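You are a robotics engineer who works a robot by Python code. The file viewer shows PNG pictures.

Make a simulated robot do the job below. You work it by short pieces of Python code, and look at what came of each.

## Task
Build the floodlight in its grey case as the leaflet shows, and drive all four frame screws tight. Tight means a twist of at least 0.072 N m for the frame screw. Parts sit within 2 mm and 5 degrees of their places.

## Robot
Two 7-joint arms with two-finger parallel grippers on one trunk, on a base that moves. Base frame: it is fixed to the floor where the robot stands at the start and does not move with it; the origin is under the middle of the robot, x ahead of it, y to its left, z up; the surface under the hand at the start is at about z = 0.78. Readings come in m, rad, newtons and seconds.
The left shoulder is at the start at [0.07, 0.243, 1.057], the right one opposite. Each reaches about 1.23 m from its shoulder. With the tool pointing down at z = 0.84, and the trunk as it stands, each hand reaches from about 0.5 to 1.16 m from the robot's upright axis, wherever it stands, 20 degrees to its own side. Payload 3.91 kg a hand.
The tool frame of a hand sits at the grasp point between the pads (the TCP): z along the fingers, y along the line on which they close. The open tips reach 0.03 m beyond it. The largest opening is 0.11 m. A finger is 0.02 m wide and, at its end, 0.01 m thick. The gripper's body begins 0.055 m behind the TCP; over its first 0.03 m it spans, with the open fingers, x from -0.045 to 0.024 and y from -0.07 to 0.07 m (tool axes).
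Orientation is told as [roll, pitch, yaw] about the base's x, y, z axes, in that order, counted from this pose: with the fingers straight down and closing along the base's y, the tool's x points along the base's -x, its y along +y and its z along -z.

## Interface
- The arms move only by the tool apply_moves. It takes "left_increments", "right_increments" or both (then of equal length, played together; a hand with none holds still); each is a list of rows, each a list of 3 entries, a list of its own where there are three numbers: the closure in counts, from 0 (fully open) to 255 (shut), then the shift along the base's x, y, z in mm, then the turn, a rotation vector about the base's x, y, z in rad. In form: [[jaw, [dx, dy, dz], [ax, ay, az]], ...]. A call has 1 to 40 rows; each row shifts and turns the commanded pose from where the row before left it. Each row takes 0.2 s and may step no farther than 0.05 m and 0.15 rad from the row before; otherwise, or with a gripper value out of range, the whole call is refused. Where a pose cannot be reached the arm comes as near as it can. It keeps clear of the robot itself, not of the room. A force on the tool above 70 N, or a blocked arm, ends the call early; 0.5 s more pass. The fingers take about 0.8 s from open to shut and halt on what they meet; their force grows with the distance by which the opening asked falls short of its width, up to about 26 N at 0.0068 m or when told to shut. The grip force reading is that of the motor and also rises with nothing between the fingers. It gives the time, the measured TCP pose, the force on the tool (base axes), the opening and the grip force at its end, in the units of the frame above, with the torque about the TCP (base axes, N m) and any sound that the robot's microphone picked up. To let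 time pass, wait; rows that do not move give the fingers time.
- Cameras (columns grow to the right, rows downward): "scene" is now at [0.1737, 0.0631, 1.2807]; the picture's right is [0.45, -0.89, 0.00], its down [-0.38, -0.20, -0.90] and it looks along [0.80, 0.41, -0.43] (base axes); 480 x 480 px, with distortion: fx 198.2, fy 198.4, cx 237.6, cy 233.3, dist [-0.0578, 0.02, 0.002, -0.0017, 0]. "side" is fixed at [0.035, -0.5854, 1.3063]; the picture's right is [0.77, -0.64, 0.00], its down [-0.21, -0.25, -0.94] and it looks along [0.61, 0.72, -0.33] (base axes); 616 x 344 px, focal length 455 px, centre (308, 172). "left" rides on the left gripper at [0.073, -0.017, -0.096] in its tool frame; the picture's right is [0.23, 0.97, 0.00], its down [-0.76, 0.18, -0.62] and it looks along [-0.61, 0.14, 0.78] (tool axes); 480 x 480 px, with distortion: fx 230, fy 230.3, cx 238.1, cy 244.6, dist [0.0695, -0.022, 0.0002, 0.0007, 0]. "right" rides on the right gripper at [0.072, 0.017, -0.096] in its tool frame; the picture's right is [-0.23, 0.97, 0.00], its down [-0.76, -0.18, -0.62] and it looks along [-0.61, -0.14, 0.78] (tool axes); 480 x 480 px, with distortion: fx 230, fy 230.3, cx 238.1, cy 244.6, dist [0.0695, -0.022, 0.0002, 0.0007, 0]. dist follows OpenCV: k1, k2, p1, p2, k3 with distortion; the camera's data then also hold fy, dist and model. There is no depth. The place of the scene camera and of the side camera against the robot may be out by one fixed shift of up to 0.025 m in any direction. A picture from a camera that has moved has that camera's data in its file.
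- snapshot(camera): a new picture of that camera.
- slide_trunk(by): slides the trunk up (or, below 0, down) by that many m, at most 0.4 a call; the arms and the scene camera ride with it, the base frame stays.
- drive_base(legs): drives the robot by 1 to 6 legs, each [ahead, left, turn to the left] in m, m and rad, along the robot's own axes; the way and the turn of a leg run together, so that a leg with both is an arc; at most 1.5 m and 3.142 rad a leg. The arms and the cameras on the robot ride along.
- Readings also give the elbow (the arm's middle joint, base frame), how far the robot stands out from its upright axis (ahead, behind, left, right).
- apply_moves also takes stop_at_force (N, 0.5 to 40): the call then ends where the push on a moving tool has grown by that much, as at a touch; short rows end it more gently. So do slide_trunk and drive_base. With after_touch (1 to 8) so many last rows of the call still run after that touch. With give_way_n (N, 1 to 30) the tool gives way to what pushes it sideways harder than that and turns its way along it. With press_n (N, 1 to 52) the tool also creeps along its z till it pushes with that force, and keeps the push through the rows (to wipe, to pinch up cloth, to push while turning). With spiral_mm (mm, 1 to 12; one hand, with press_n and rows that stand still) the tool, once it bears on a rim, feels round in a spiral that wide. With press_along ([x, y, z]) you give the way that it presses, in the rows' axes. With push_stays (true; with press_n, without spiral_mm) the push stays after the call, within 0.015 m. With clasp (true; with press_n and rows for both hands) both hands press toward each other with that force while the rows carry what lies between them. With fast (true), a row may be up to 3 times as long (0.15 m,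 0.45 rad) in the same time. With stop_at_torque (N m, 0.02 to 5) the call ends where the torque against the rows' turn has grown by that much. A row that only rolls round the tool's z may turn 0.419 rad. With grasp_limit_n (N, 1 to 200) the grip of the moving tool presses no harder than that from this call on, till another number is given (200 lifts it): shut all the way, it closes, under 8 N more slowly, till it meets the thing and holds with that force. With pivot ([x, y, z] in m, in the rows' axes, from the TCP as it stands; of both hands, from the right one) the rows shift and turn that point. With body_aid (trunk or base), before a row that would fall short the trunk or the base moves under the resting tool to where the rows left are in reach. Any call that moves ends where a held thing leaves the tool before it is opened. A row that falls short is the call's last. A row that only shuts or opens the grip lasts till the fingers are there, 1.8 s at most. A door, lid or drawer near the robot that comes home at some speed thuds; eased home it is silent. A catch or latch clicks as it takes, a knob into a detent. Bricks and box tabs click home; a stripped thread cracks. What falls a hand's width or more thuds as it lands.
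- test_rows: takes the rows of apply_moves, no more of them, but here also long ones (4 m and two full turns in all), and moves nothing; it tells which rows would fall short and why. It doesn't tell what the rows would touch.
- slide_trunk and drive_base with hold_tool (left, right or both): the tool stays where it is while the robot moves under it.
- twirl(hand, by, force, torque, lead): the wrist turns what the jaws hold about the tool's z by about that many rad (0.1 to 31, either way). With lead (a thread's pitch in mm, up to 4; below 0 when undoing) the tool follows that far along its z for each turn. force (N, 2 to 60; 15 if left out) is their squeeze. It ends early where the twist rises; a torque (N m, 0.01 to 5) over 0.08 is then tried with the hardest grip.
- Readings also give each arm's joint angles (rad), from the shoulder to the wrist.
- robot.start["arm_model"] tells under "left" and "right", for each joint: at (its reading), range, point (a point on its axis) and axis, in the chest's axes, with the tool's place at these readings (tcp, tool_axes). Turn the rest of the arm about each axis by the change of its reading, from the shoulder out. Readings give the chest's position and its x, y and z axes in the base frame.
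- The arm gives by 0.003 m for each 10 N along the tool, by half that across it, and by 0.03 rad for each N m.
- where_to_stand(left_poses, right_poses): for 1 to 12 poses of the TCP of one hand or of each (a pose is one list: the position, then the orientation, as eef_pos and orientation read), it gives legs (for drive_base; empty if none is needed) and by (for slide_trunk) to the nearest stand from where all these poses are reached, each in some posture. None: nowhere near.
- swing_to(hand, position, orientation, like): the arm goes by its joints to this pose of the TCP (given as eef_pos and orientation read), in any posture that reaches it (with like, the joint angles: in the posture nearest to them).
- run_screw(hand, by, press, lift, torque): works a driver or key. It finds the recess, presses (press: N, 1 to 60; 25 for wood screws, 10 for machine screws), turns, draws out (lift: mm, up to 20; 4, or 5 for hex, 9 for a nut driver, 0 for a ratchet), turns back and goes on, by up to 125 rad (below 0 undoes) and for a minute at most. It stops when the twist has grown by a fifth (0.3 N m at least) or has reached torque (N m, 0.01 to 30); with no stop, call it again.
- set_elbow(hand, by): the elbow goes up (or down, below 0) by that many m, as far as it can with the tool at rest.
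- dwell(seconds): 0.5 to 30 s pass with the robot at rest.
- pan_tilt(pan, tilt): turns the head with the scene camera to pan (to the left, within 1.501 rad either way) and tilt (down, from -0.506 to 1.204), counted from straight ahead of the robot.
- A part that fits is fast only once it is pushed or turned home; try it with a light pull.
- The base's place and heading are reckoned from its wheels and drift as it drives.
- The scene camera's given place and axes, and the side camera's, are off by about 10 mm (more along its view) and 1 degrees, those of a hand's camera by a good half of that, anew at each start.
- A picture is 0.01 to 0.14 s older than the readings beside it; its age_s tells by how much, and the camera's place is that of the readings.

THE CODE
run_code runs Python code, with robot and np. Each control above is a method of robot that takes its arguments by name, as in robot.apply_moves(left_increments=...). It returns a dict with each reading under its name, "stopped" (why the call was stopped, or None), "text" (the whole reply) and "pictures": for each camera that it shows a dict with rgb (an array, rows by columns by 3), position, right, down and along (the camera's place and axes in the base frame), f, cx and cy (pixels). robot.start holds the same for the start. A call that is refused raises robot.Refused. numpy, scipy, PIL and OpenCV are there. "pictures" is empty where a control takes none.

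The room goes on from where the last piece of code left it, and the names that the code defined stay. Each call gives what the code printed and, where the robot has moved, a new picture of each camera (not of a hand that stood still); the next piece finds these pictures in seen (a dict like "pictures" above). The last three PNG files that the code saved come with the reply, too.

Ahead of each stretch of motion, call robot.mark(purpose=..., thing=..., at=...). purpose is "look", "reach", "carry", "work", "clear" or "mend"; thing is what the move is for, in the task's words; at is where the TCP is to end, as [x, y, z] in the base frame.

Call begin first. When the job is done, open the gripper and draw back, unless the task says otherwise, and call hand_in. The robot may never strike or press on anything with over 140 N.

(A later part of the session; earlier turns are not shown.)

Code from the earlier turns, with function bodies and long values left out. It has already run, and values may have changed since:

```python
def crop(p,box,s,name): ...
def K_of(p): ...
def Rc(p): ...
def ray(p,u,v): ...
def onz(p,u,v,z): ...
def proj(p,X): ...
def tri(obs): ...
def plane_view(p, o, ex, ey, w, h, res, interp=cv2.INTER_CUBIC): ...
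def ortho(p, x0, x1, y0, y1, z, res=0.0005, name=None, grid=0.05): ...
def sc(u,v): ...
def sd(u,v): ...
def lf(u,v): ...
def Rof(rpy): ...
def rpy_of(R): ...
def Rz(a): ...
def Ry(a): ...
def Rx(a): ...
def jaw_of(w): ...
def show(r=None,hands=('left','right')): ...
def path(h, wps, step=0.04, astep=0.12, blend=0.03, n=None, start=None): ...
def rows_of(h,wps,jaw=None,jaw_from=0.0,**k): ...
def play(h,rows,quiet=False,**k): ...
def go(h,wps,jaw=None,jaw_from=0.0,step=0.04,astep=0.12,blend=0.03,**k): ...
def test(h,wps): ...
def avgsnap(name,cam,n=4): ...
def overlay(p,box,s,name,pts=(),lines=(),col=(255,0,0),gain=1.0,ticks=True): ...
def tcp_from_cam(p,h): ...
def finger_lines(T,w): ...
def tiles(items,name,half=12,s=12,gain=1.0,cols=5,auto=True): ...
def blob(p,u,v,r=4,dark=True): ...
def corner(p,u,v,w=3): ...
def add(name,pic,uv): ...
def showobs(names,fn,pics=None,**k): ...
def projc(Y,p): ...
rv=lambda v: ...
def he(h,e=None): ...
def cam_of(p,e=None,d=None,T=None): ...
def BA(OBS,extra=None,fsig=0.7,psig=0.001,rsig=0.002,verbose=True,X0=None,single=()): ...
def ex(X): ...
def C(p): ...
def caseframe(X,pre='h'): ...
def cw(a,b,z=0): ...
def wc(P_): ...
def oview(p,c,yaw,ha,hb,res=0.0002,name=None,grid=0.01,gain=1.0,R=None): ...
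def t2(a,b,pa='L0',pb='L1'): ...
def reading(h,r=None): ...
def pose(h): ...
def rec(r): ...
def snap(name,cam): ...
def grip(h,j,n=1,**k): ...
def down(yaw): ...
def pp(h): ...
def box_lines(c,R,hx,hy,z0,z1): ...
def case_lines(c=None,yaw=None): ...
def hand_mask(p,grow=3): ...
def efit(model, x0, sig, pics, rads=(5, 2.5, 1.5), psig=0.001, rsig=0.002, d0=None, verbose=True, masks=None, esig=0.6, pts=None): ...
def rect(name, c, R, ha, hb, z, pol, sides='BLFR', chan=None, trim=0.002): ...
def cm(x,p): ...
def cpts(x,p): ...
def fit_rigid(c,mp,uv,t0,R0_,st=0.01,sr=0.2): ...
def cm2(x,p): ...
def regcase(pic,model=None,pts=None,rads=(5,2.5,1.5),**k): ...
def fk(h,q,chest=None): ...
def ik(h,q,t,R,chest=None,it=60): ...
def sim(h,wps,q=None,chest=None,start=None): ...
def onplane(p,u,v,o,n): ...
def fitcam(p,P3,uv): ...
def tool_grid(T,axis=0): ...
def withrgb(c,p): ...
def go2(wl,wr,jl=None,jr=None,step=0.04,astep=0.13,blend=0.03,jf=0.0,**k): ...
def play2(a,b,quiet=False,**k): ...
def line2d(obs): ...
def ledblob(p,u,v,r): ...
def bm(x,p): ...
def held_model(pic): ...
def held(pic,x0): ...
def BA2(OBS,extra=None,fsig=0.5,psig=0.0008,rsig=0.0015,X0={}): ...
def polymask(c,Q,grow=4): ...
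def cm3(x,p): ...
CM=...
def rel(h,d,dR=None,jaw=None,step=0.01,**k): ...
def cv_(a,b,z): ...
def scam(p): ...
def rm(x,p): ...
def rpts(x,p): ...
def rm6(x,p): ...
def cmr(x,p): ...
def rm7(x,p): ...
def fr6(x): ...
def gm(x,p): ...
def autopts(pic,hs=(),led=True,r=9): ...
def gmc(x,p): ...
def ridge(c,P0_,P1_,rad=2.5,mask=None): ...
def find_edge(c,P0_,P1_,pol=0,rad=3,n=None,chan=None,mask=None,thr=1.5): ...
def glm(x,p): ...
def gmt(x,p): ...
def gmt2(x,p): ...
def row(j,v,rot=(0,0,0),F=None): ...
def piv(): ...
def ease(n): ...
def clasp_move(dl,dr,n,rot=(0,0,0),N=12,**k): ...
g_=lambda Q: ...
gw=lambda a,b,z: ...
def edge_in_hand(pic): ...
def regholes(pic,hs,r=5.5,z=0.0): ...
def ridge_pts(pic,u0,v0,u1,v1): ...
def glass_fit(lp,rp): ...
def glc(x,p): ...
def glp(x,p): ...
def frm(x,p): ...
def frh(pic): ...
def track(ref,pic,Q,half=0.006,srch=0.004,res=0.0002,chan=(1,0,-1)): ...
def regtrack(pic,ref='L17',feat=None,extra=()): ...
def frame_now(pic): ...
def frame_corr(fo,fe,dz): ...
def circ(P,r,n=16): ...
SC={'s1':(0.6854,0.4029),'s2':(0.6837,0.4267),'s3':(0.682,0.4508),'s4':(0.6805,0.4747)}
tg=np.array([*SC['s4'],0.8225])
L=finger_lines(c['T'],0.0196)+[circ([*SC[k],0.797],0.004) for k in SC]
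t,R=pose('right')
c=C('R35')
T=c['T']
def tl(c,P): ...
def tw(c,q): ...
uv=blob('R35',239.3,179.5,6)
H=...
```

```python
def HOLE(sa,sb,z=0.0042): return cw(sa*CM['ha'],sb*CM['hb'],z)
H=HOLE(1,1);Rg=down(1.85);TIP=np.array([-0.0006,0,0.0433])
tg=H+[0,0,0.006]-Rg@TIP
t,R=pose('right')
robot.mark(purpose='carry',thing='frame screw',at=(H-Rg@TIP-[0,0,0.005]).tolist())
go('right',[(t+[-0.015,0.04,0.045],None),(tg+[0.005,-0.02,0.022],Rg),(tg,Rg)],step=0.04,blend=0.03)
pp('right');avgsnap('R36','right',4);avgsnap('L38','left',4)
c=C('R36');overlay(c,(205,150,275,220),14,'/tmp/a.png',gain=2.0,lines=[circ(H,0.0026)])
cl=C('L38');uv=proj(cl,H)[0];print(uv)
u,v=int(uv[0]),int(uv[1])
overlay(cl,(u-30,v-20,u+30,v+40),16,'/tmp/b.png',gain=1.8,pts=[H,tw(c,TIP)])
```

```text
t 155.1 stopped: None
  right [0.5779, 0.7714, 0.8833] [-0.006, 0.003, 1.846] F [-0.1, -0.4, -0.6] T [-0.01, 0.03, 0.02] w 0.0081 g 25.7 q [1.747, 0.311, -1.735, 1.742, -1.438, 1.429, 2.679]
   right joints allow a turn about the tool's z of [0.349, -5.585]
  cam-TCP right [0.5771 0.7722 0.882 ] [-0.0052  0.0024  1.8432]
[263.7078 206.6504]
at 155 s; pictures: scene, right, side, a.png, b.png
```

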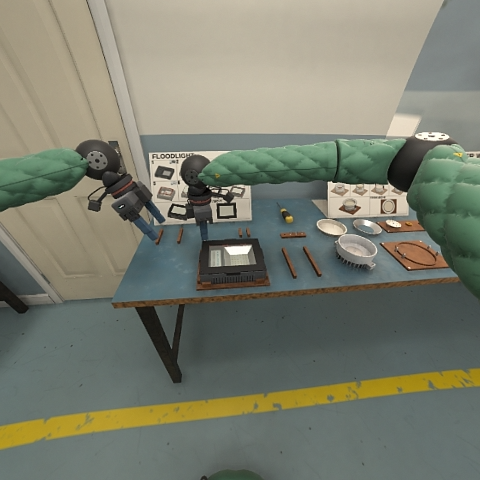

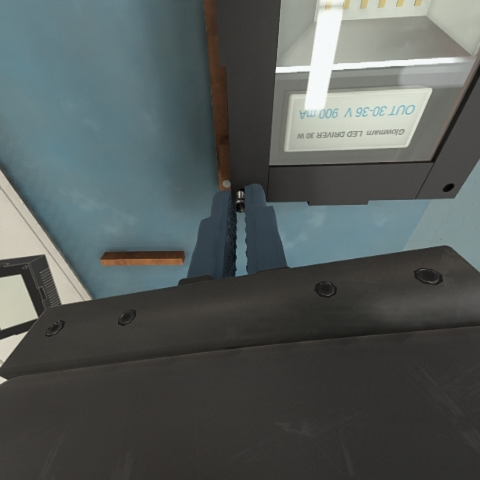

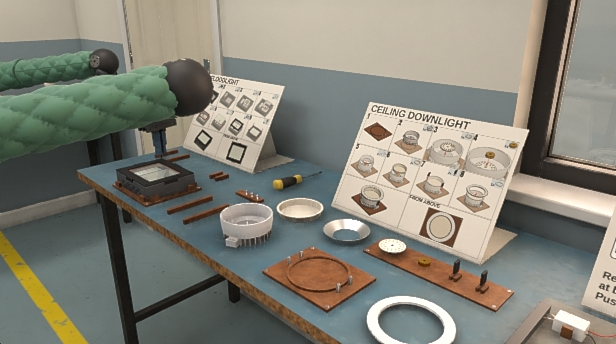

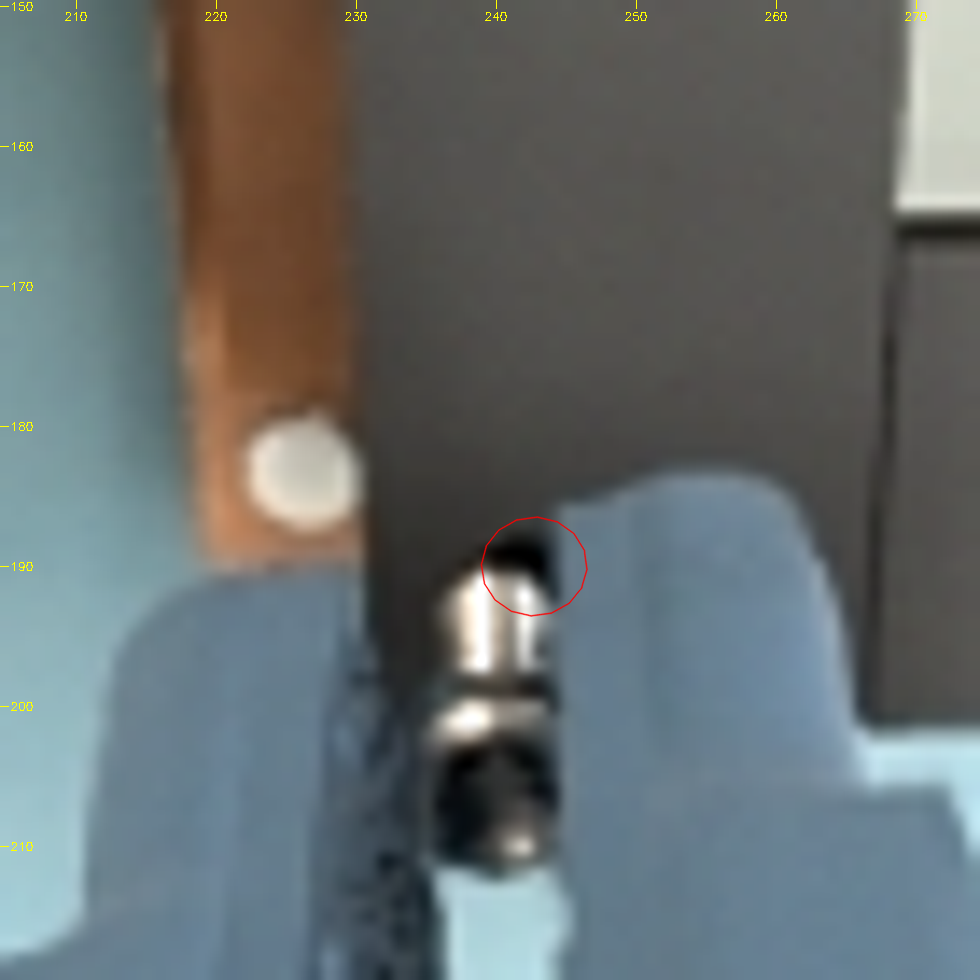

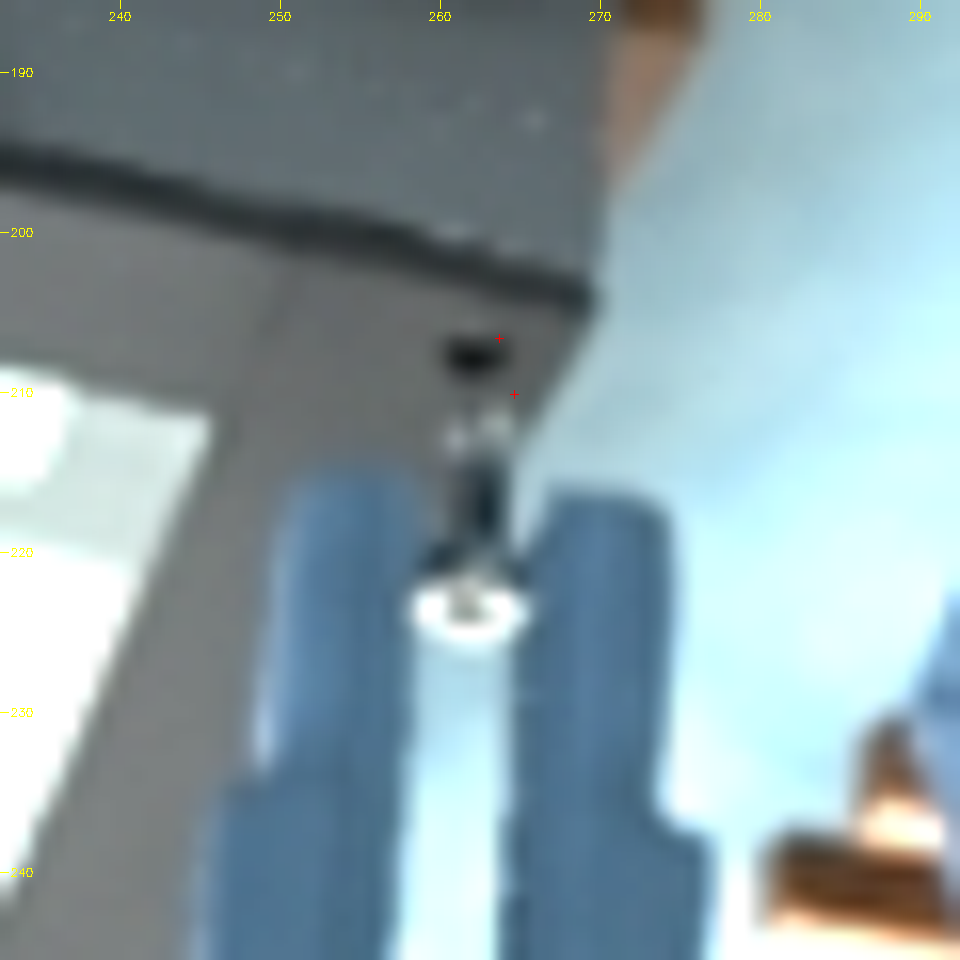

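```python
c=C('R36');cl=C('L38')
hd=tri([(c,239.8,206.3),(cl,261.9,223.5)]);print('head',hd)
ho=tri([(c,241.5,191.2),(cl,262.1,207.7)]);print('hole',ho)
print(CM)
```

```text
head (array([0.5764, 0.7713, 0.8586]), [array([ 1.8, -0.5]), array([0.9, 0.2])])
hole (array([0.575 , 0.7725, 0.8356]), [array([ 2. , -0.5]), array([1. , 0.2])])
{'x': np.float64(0.515094328331876), 'y': np.float64(0.6815650029159396), 'z': np.float64(0.8295215344145276), 'yaw': np.float64(0.0702172974471722), 'ra': np.float64(0.059873880242938125), 'rb': np.float64(0.08074159763386915), 'pa': np.float64(-1.4826870415269625e-05), 'pb': np.float64(-0.024933316812615156), 'ph': np.float64(0.0418269083386148), 'pz': np.float64(-0.025253098400438236), 'ha': np.float64(0.06673384848932525), 'hb': np.float64(0.08683954633643148), 'ca': np.float64(0.05385340569945273), 'cb': np.float64(0.07384938543353357), 'cz': np.float64(-0.0060840535994539265)}
at 155 s; pictures: none, as the robot has not moved
```

```python
play('right',[[255,[-1.1,1.2,-3.0],[0,0,0]]])
pp('right');avgsnap('R37','right',4);avgsnap('L39','left',4)
c=C('R37');overlay(c,(220,170,260,215),22,'/tmp/a.png',gain=2.5)
cl=C('L39');overlay(cl,(242,192,282,232),24,'/tmp/b.png',gain=1.8)
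```

```text
t 155.6 stopped: None
  right [0.5763, 0.772, 0.8804] [-0.006, 0.003, 1.846] F [0.3, -0.6, -0.5] T [0.03, 0.01, 0.0] w 0.0081 g 26.2 q [1.745, 0.309, -1.737, 1.744, -1.44, 1.428, 2.681]
   right joints allow a turn about the tool's z of [0.349, -5.585]
  cam-TCP right [0.5758 0.773  0.8788] [-0.006   0.0015  1.8449]
at 156 s; pictures: scene, side, a.png, b.png
```

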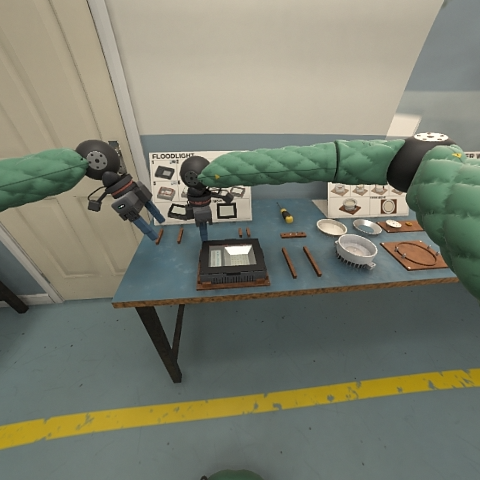

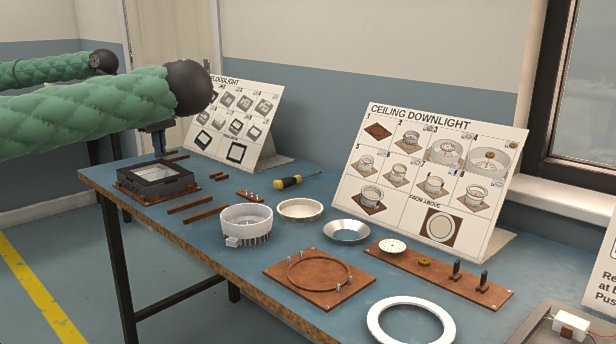

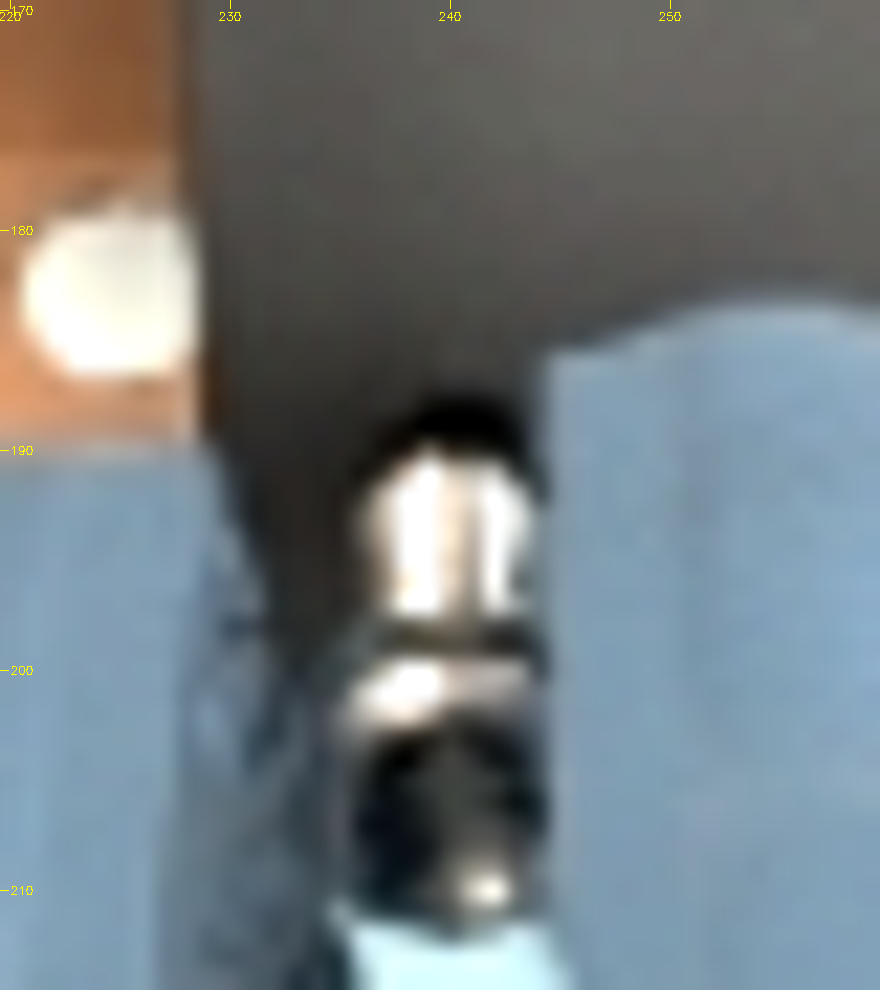

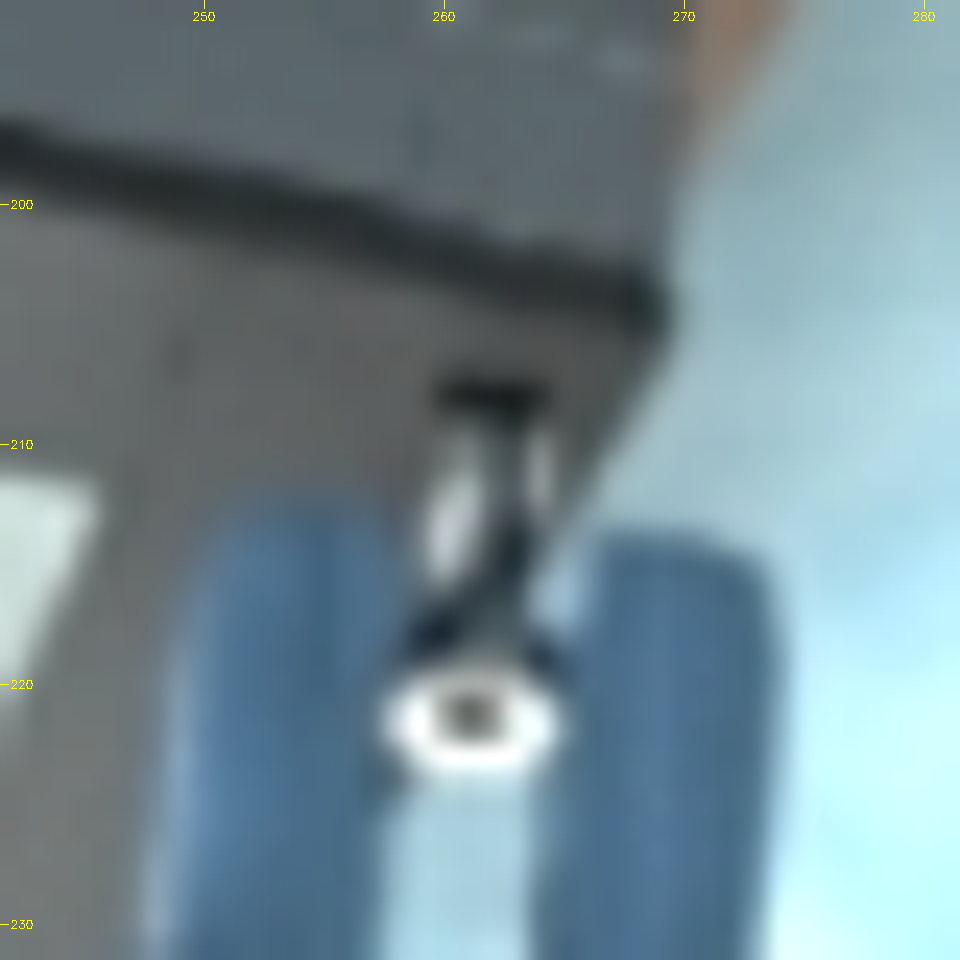

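```python
r=play('right',[[255,[0,0,-1.5],[0,0,0]]]*8,stop_at_force=3)
pp('right');avgsnap('R38','right',4);avgsnap('L40','left',4)
c=C('R38');overlay(c,(220,170,260,215),22,'/tmp/a.png',gain=2.5)
cl=C('L40');overlay(cl,(242,192,282,232),24,'/tmp/b.png',gain=1.8)
```

```text
t 157.7 stopped: None
  right [0.5745, 0.7734, 0.8685] [-0.006, 0.003, 1.846] F [-0.1, -0.2, -0.1] T [-0.03, 0.01, 0.0] w 0.0081 g 26.2 q [1.733, 0.307, -1.745, 1.745, -1.454, 1.415, 2.684]
   right joints allow a turn about the tool's z of [0.349, -5.585]
  cam-TCP right [0.575  0.7724 0.8669] [-0.0067  0.002   1.8459]
at 158 s; pictures: scene, right, side, a.png, b.png
```

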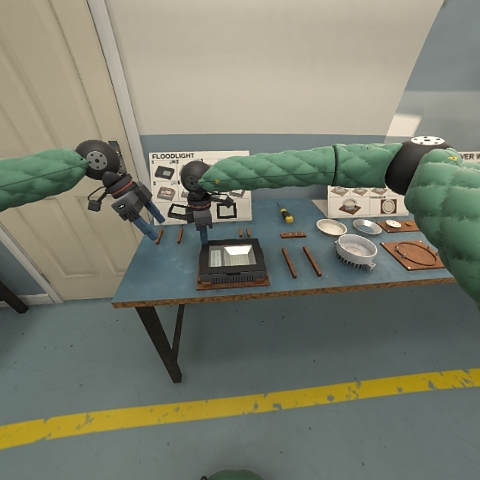

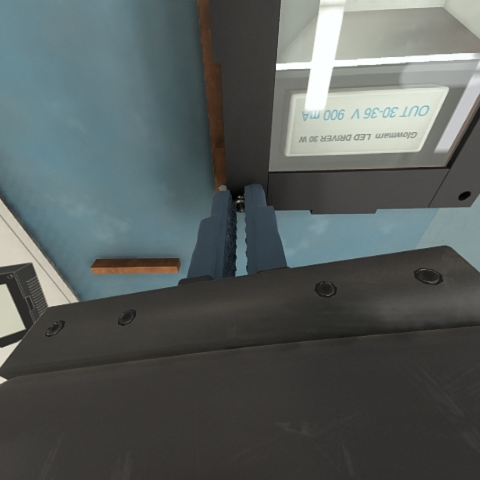

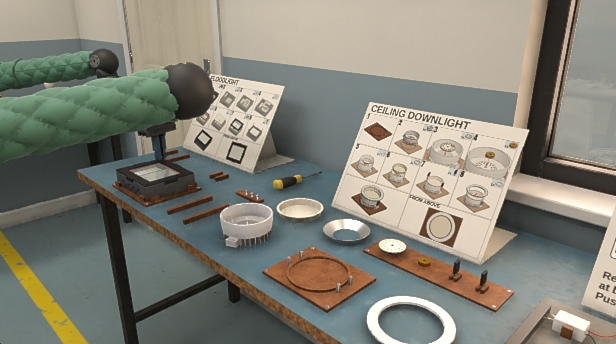

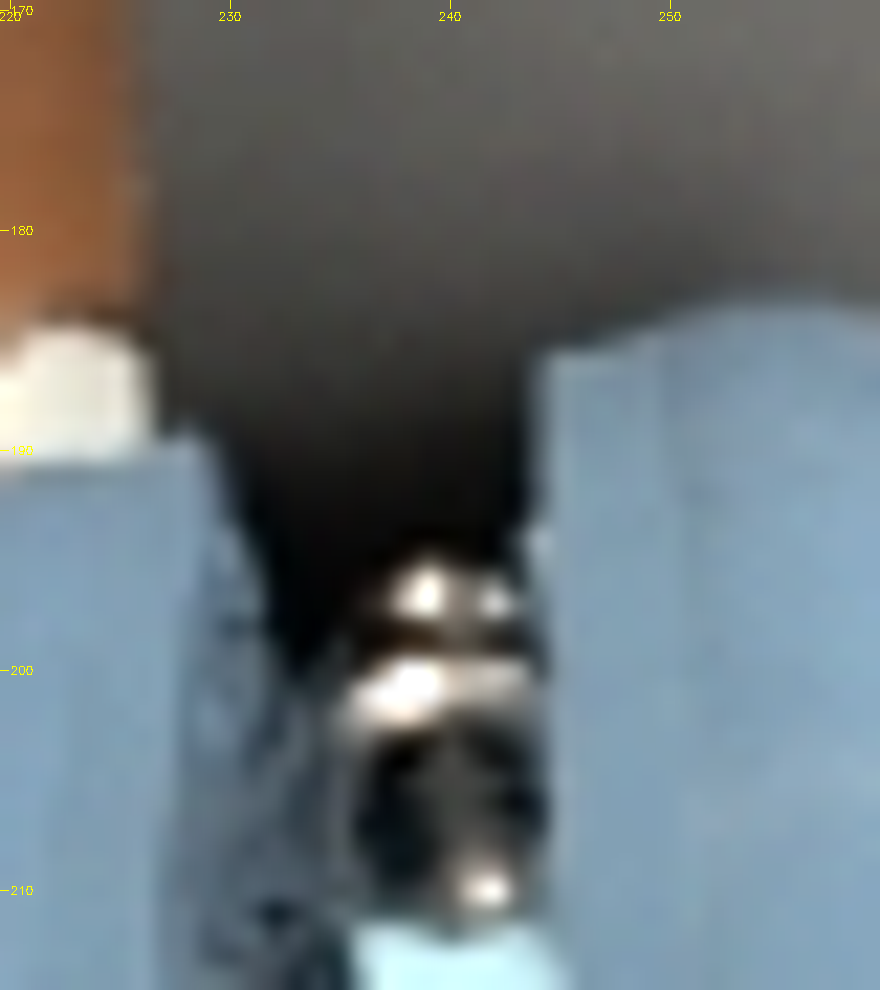

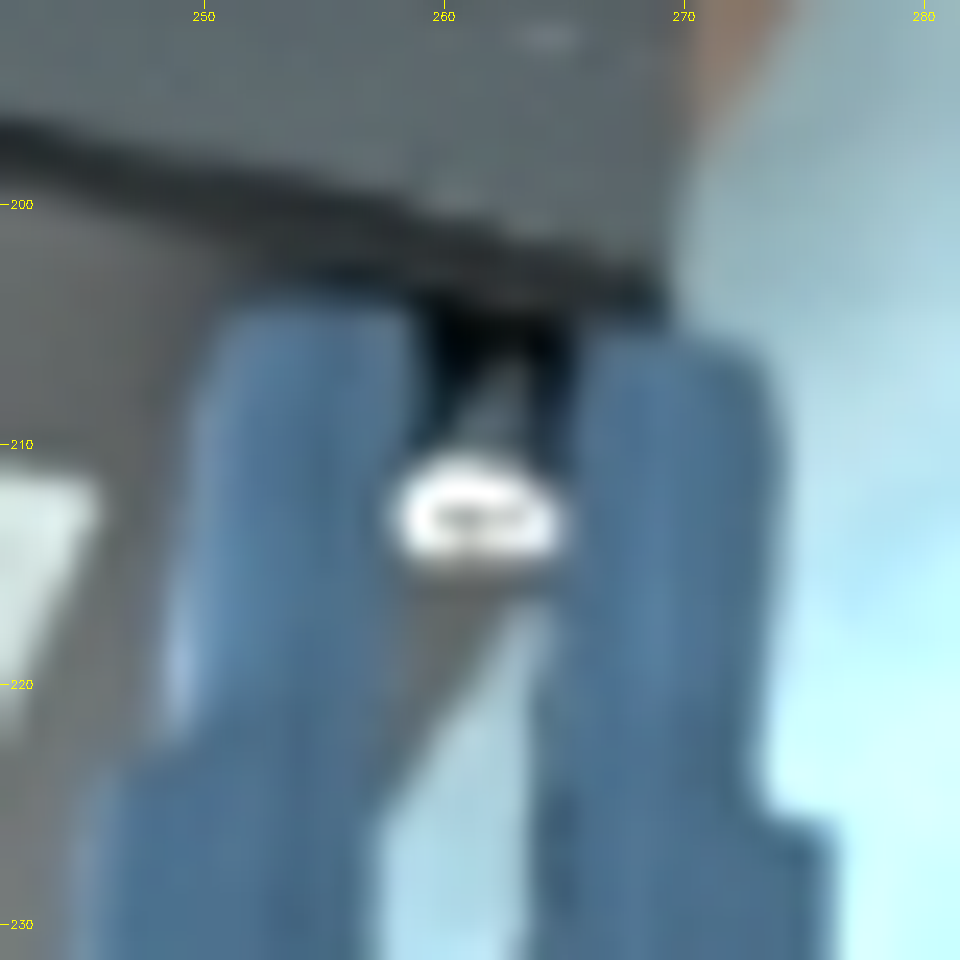

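```python
t,R=pose('right')
robot.mark(purpose='clear',thing='frame screw',at=(t+[0,0,0.03]).tolist())
grip('right',209)
avgsnap('R39','right',4);avgsnap('L41','left',4)
SC={'s1':(0.6853,0.4024),'s2':(0.6836,0.4263),'s3':(0.6819,0.4503),'s4':(0.6803,0.4742)}
def to_screw(k,yaw=1.85):
    t,R=pose('right');tg=np.array([*SC[k],0.823]);Rg=down(yaw)
    robot.mark(purpose='reach',thing='frame screw',at=tg.tolist())
    d=tg-t;d[2]=0;d/=np.linalg.norm(d)
    return go('right',[(t+[0,0,0.026],R),(np.r_[tg[:2]-0.03*d[:2],t[2]+0.022],Rg),(tg+[0,0,0.03],Rg),(tg+[0,0,0.012],Rg),(tg,Rg)],step=0.04,blend=0.015)
```

```text
t 158.7 stopped: None
  right [0.5746, 0.7734, 0.8682] [-0.004, 0.001, 1.853] F [1.1, 0.1, -0.3] T [0.0, 0.01, 0.04] w 0.0199 g 0.1 q [1.731, 0.307, -1.745, 1.744, -1.454, 1.417, 2.676]
   left_mean force [-0.03, -0.07, -0.11]
   right_mean force [0.07, 0.03, 0.06]
   right joints allow a turn about the tool's z of [0.349, -5.585]
at 159 s; pictures: scene, right, side
```

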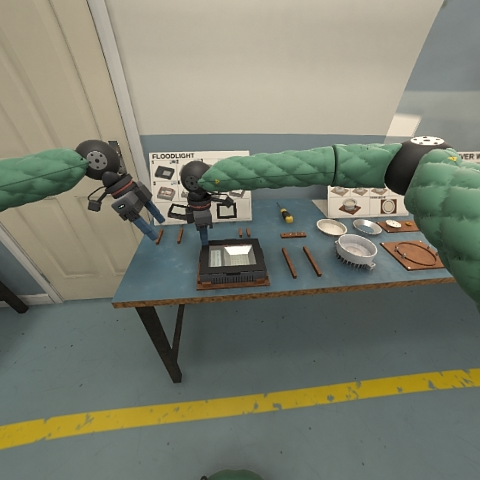

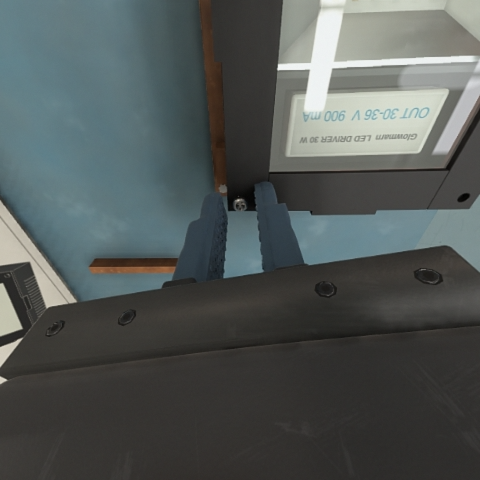

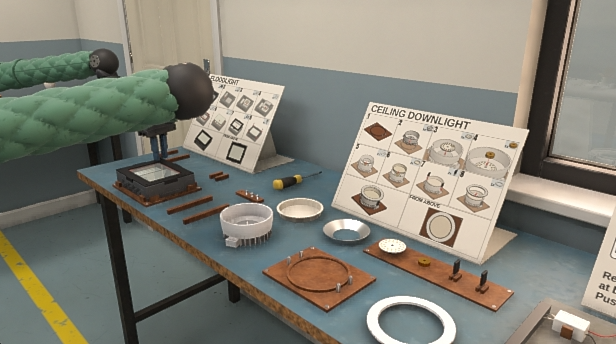

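```python
def to_screw(k,yaw=1.85):
    t,R=pose('right');tg=np.array([*SC[k],0.823]);Rg=down(yaw)
    robot.mark(purpose='reach',thing='frame screw',at=tg.tolist())
    d=tg-t;d[2]=0;d/=np.linalg.norm(d)
    rows=rows_of('right',[(t+[0,0,0.026],R),(np.r_[tg[:2]-0.03*d[:2],t[2]+0.022],Rg),(tg+[0,0,0.036],Rg),(tg+[0,0,0.008],Rg)],step=0.04,blend=0.015)
    j=rows[-1][0]
    return play('right',rows+[[j,[0,0,-5.5],[0,0,0]],[j,[0,0,-2.5],[0,0,0]]])
to_screw('s3',1.9)
pp('right');avgsnap('R40','right',4);avgsnap('L42','left',4)
c=C('R40')
overlay(c,(205,160,275,230),14,'/tmp/a.png',gain=1.4,lines=[[tw(c,(0.004*np.cos(a),0.004*np.sin(a),0.026)) for a in np.linspace(0,6.283,17)]])
overlay(C('R39'),(205,160,275,230),14,'/tmp/b.png',gain=2)
cl=C('L42');overlay(cl,(242,192,282,232),24,'/tmp/c.png',gain=1.5)
```

```text
t 162.1 stopped: None
  right [0.6799, 0.4498, 0.8252] [0.0, -0.003, 1.895] F [0.6, 0.4, -0.4] T [-0.03, 0.01, 0.04] w 0.0199 g 0.0 q [1.689, 0.735, -1.798, 1.674, -1.503, 1.405, 2.145]
   right joints allow a turn about the tool's z of [0.873, -5.061]
  cam-TCP right [0.6797 0.4509 0.825 ] [-0.0022 -0.0043  1.8936]
at 162 s; pictures: scene, right, side, a.png, b.png, c.png
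```

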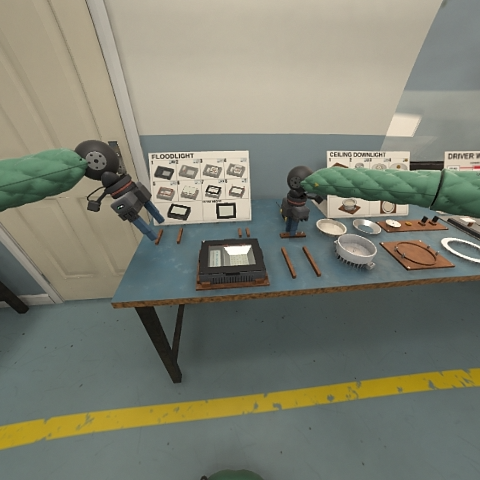

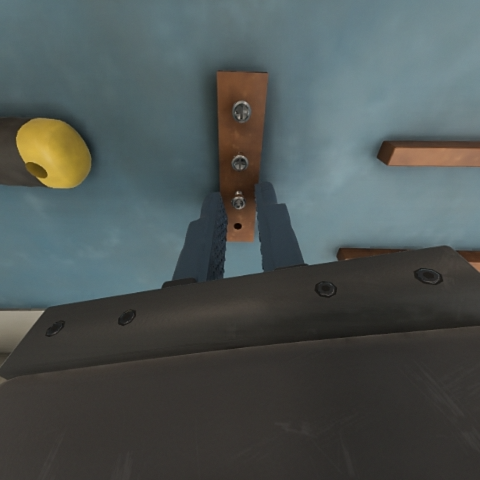

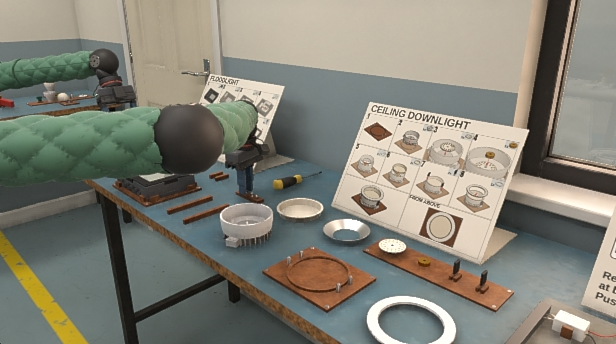

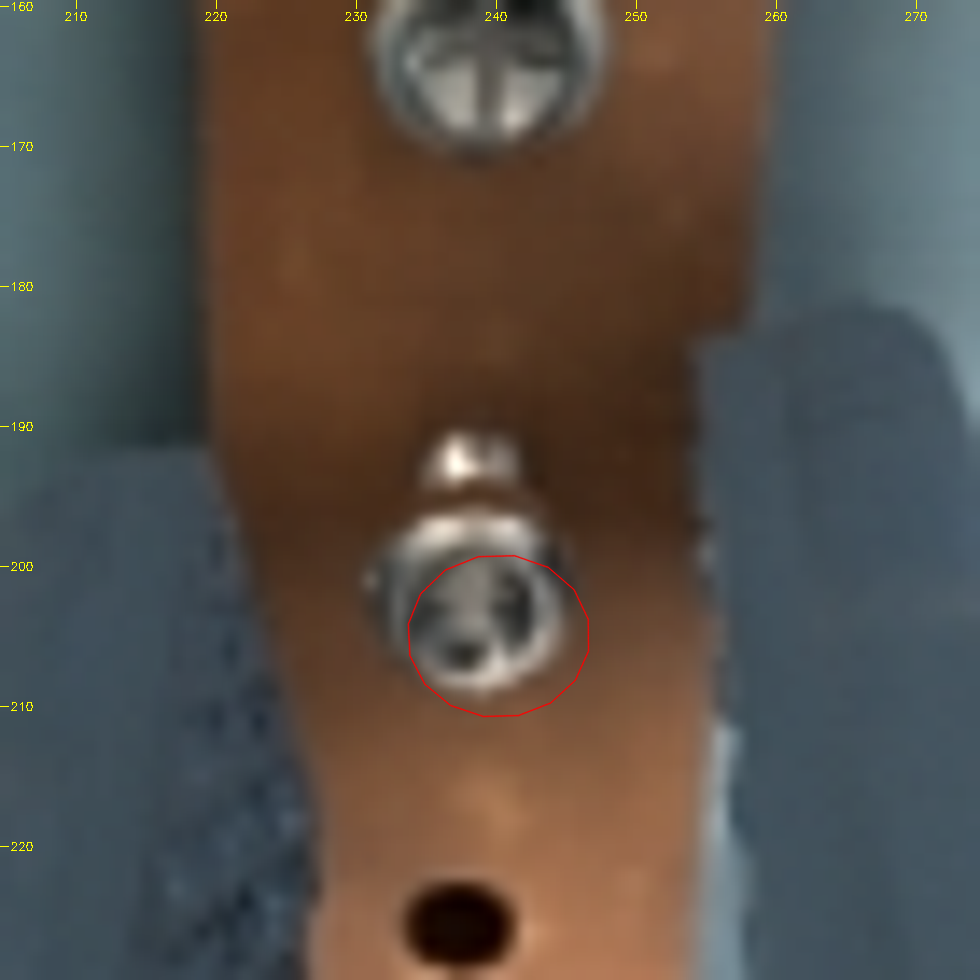

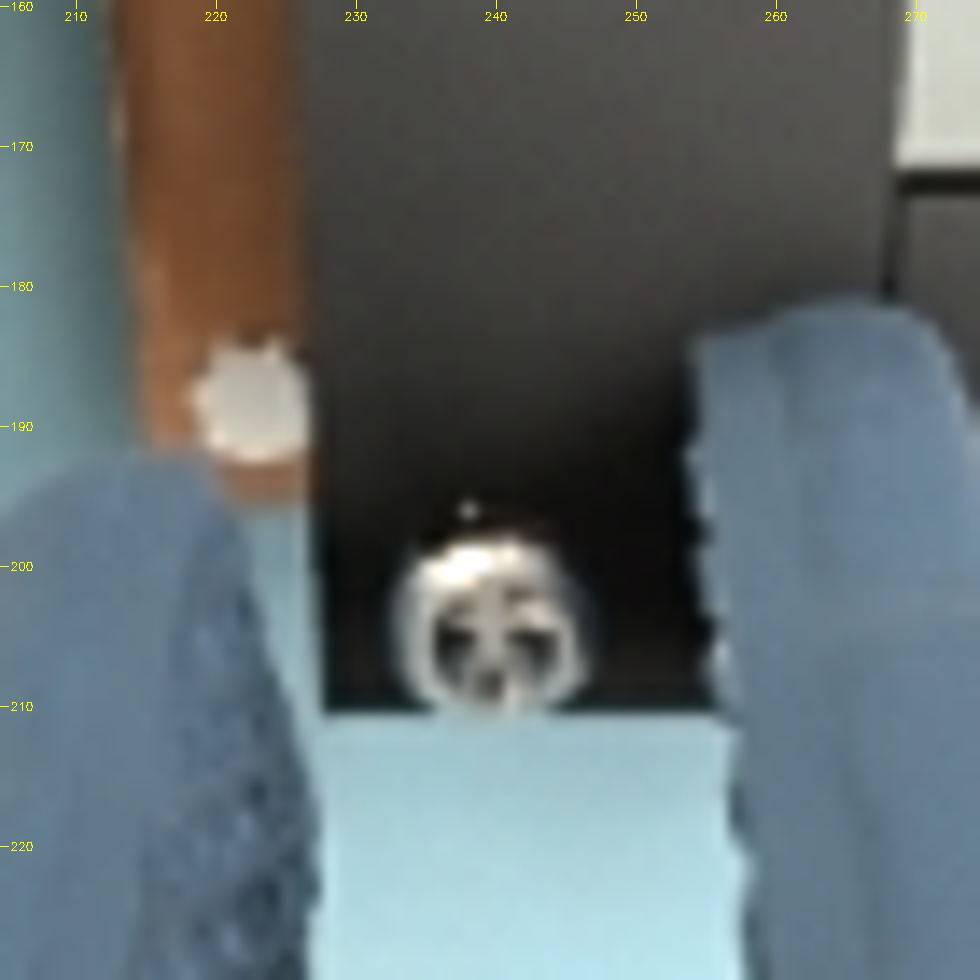

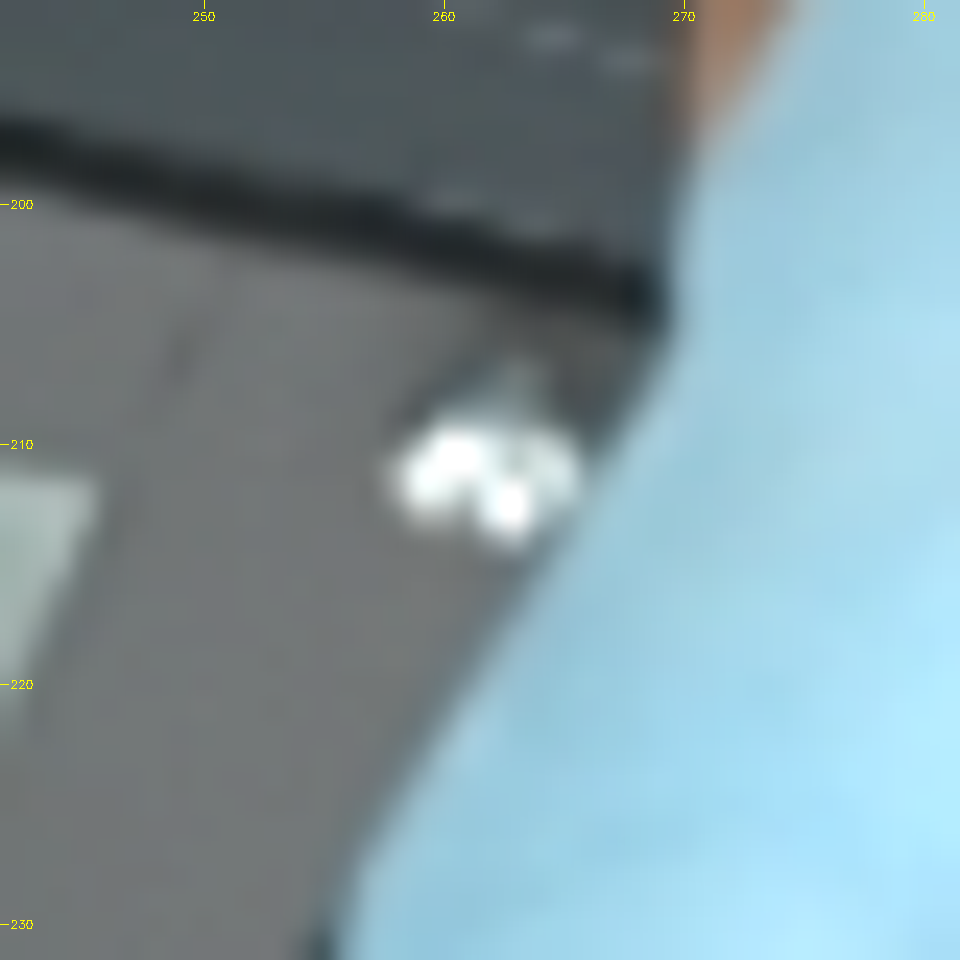

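```python
def take_screw(pic,u,v):
    c=C(pic);P=onz(c,u,v,0.7975);t,R=c['T'];d=(P-(t+R@[0,0,0.0255]))*1000;print('screw at',P,'trim',d)
    rows=[[209,[float(x) for x in d],[0,0,0]]] if np.linalg.norm(d)>0.9 else []
    return play('right',rows+[[255,[0,0,0],[0,0,0]]])
r=take_screw('R40',238.4,203.2)
avgsnap('R41','right',3)
def to_hole(sa,sb,yaw,hov=0.008):
    H=HOLE(sa,sb);Rg=down(yaw);tg=H+[0,0,hov]-Rg@TIP;t,R=pose('right')
    robot.mark(purpose='carry',thing='frame screw',at=(H-Rg@TIP-[0,0,0.010]).tolist())
    d=tg-t;d[2]=0;d/=np.linalg.norm(d)
    pre=[[255,[0,0,4],[0,0,0]],[255,[0,0,8],[0,0,0]]];t1=t+[0,0,0.012]
    rows=rows_of('right',[(t1+[0,0,0.03],R),(np.r_[t[:2]+0.05*d[:2],0.905],None),(np.r_[tg[:2]-0.02*d[:2],0.906],Rg),(tg,Rg)],step=0.04,blend=0.02,start=(t1,R))
    return play('right',pre+rows)
if 0.006<r['right_width']<0.0095:
    to_hole(-1,1,2.05)
    pp('right');avgsnap('R42','right',4);avgsnap('L43','left',4)
    H=HOLE(-1,1)
    c=C('R42');overlay(c,(215,165,265,215),20,'/tmp/a.png',gain=2.2,lines=[circ(H,0.0026)])
    cl=C('L43');uv=proj(cl,H)[0];print(uv);u,v=int(uv[0]),int(uv[1])
    overlay(cl,(u-25,v-12,u+15,v+28),24,'/tmp/b.png',gain=1.8,pts=[H,tw(c,TIP)])
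```

```text
screw at [0.6808 0.4507 0.7975] trim [ 1.102  -0.3502 -1.9521]
t 162.8 stopped: None
  right [0.682, 0.4508, 0.8231] [0.001, -0.003, 1.895] F [1.0, -0.1, -0.8] T [0.03, -0.04, 0.03] w 0.0079 g 25.9 q [1.686, 0.733, -1.799, 1.67, -1.503, 1.403, 2.143]
   right joints allow a turn about the tool's z of [0.873, -5.061]
t 166.5 stopped: None
  right [0.4445, 0.7626, 0.887] [0.004, -0.002, 2.054] F [0.2, -0.5, 0.2] T [0.02, 0.0, -0.02] w 0.0078 g 25.6 q [1.775, 0.356, -1.724, 2.035, -1.438, 1.41, 2.716]
   right joints allow a turn about the tool's z of [1.047, -5.585]
  cam-TCP right [0.4454 0.7632 0.8868] [ 0.0039 -0.0017  2.0535]
[157.971  184.0909]
at 166 s; pictures: scene, right, side, a.png, b.png
```

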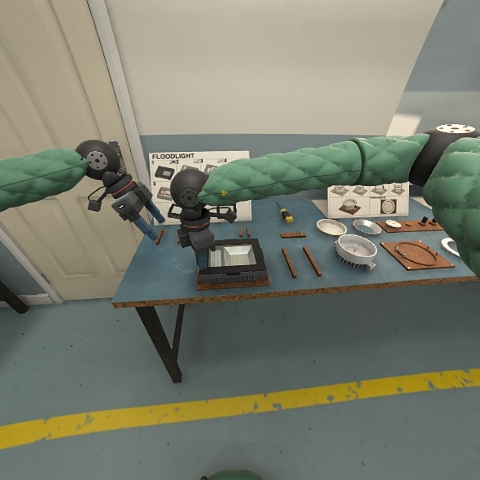

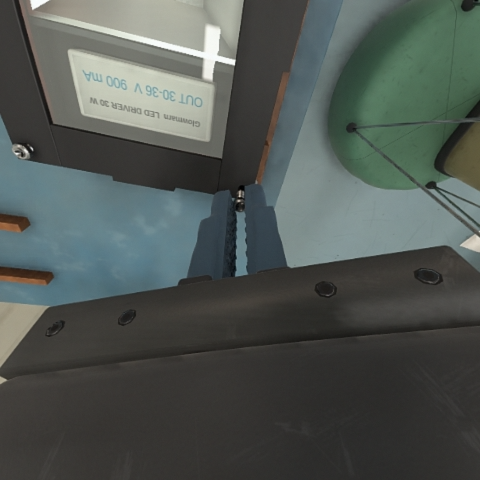

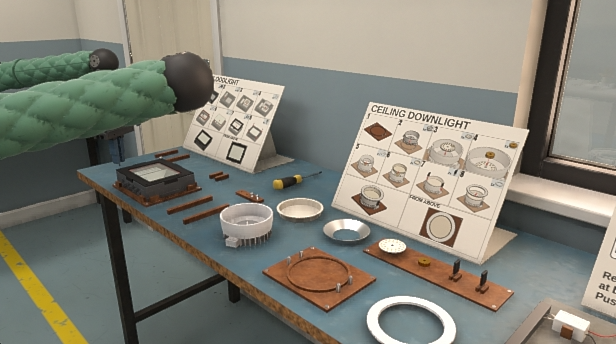

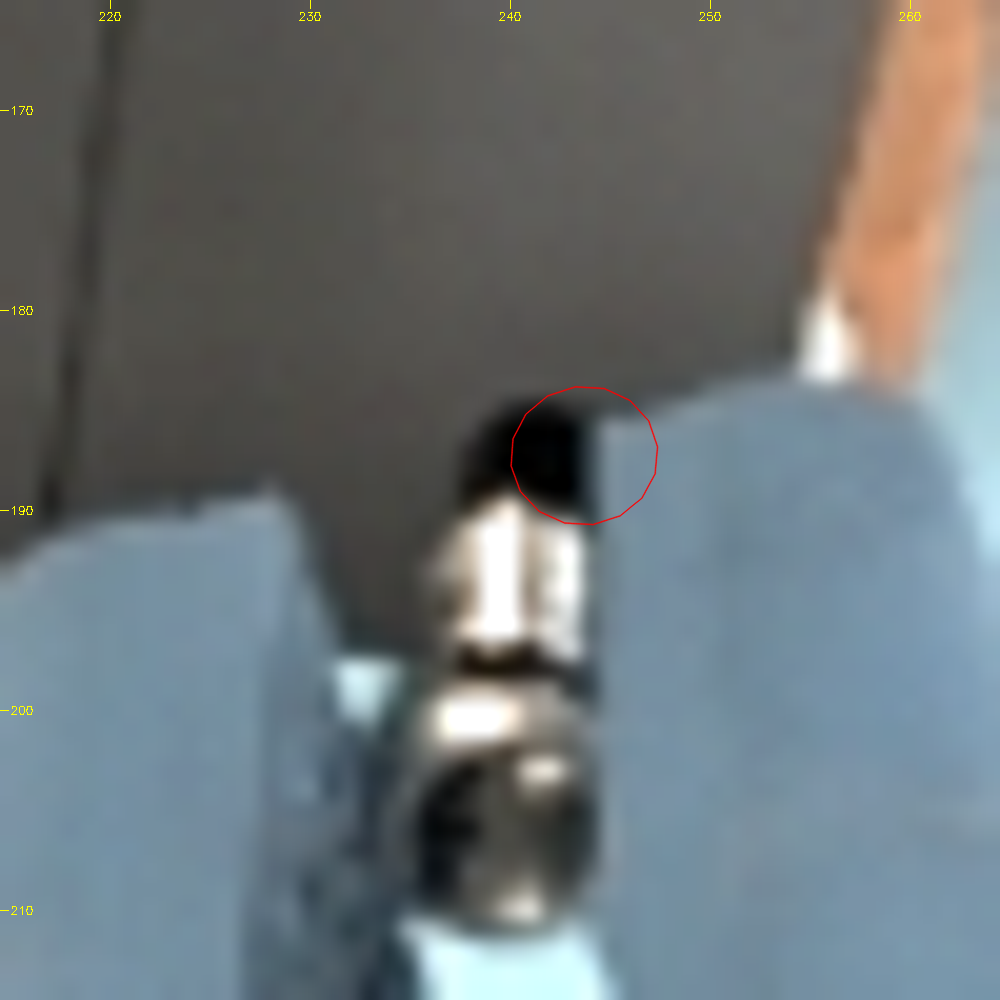

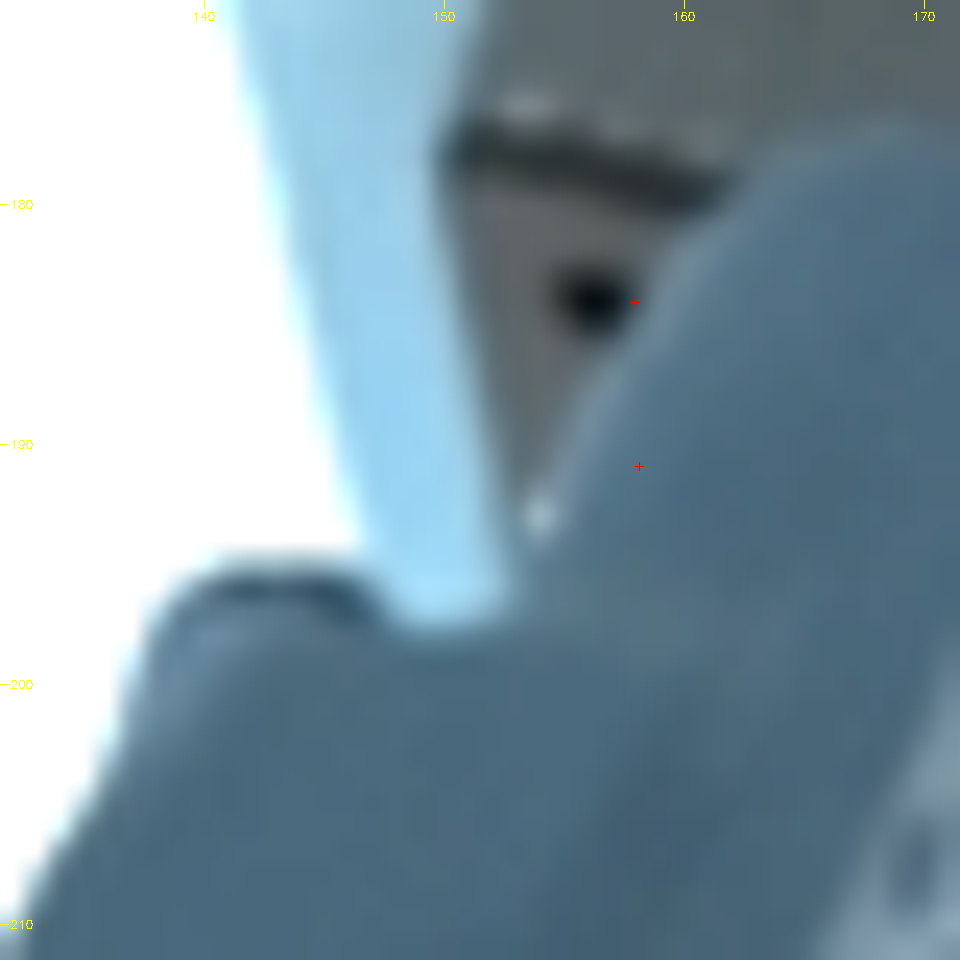

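```python
def hole_off(pic,hu,hv,tu,tv,zt=0.0433,zh=0.8337):
    c=C(pic);t,R=c['T'];P=onz(c,hu,hv,zh)
    tip=onplane(c,tu,tv+2.8,tw(c,(0,0,zt)),R[:,2])
    print('hole',P,'tip',tip,'tip in tool',tl(c,tip)*1000,'offset',(P-tip)*1000);return (P-tip)*1000
hole_off('R36',241.5,191.2,240,190.2);hole_off('R37',240.2,191.2,240,190.2)
d=hole_off('R42',241.2,187.9,240.1,189.6)
play('right',[[255,[float(d[0]),float(d[1]),-5.0],[0,0,0]],[255,[0,0,float(d[2]+5+2)],[0,0,0]]])
pp('right');avgsnap('R43','right',4)
c=C('R43');overlay(c,(220,170,260,215),22,'/tmp/a.png',gain=2.5)
avgsnap('L44','left',4);overlay(C('L44'),(132,172,172,212),24,'/tmp/b.png',gain=1.8)
```

```text
hole [0.5763 0.7738 0.8337] tip [0.5774 0.7727 0.8387] tip in tool [-0.5263 -0.1833 43.3   ] offset [-1.0676  1.0711 -5.0189]
hole [0.576  0.7731 0.8337] tip [0.5761 0.7736 0.8355] tip in tool [-0.5263 -0.1833 43.3   ] offset [-0.1027 -0.4359 -1.7953]
hole [0.444  0.7644 0.8337] tip [0.4452 0.7633 0.8435] tip in tool [-0.1177 -0.0223 43.3   ] offset [-1.151   1.1049 -9.7569]
t 167.4 stopped: None
  right [0.4411, 0.7647, 0.8792] [0.004, -0.002, 2.054] F [-0.4, -0.8, -0.9] T [0.0, 0.0, 0.02] w 0.0078 g 26.3 q [1.768, 0.353, -1.733, 2.04, -1.45, 1.405, 2.724]
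   right joints allow a turn about the tool's z of [1.047, -5.585]
  cam-TCP right [0.4414 0.7648 0.8773] [ 0.0052 -0.      2.0525]
at 167 s; pictures: scene, right, side, a.png, b.png
```

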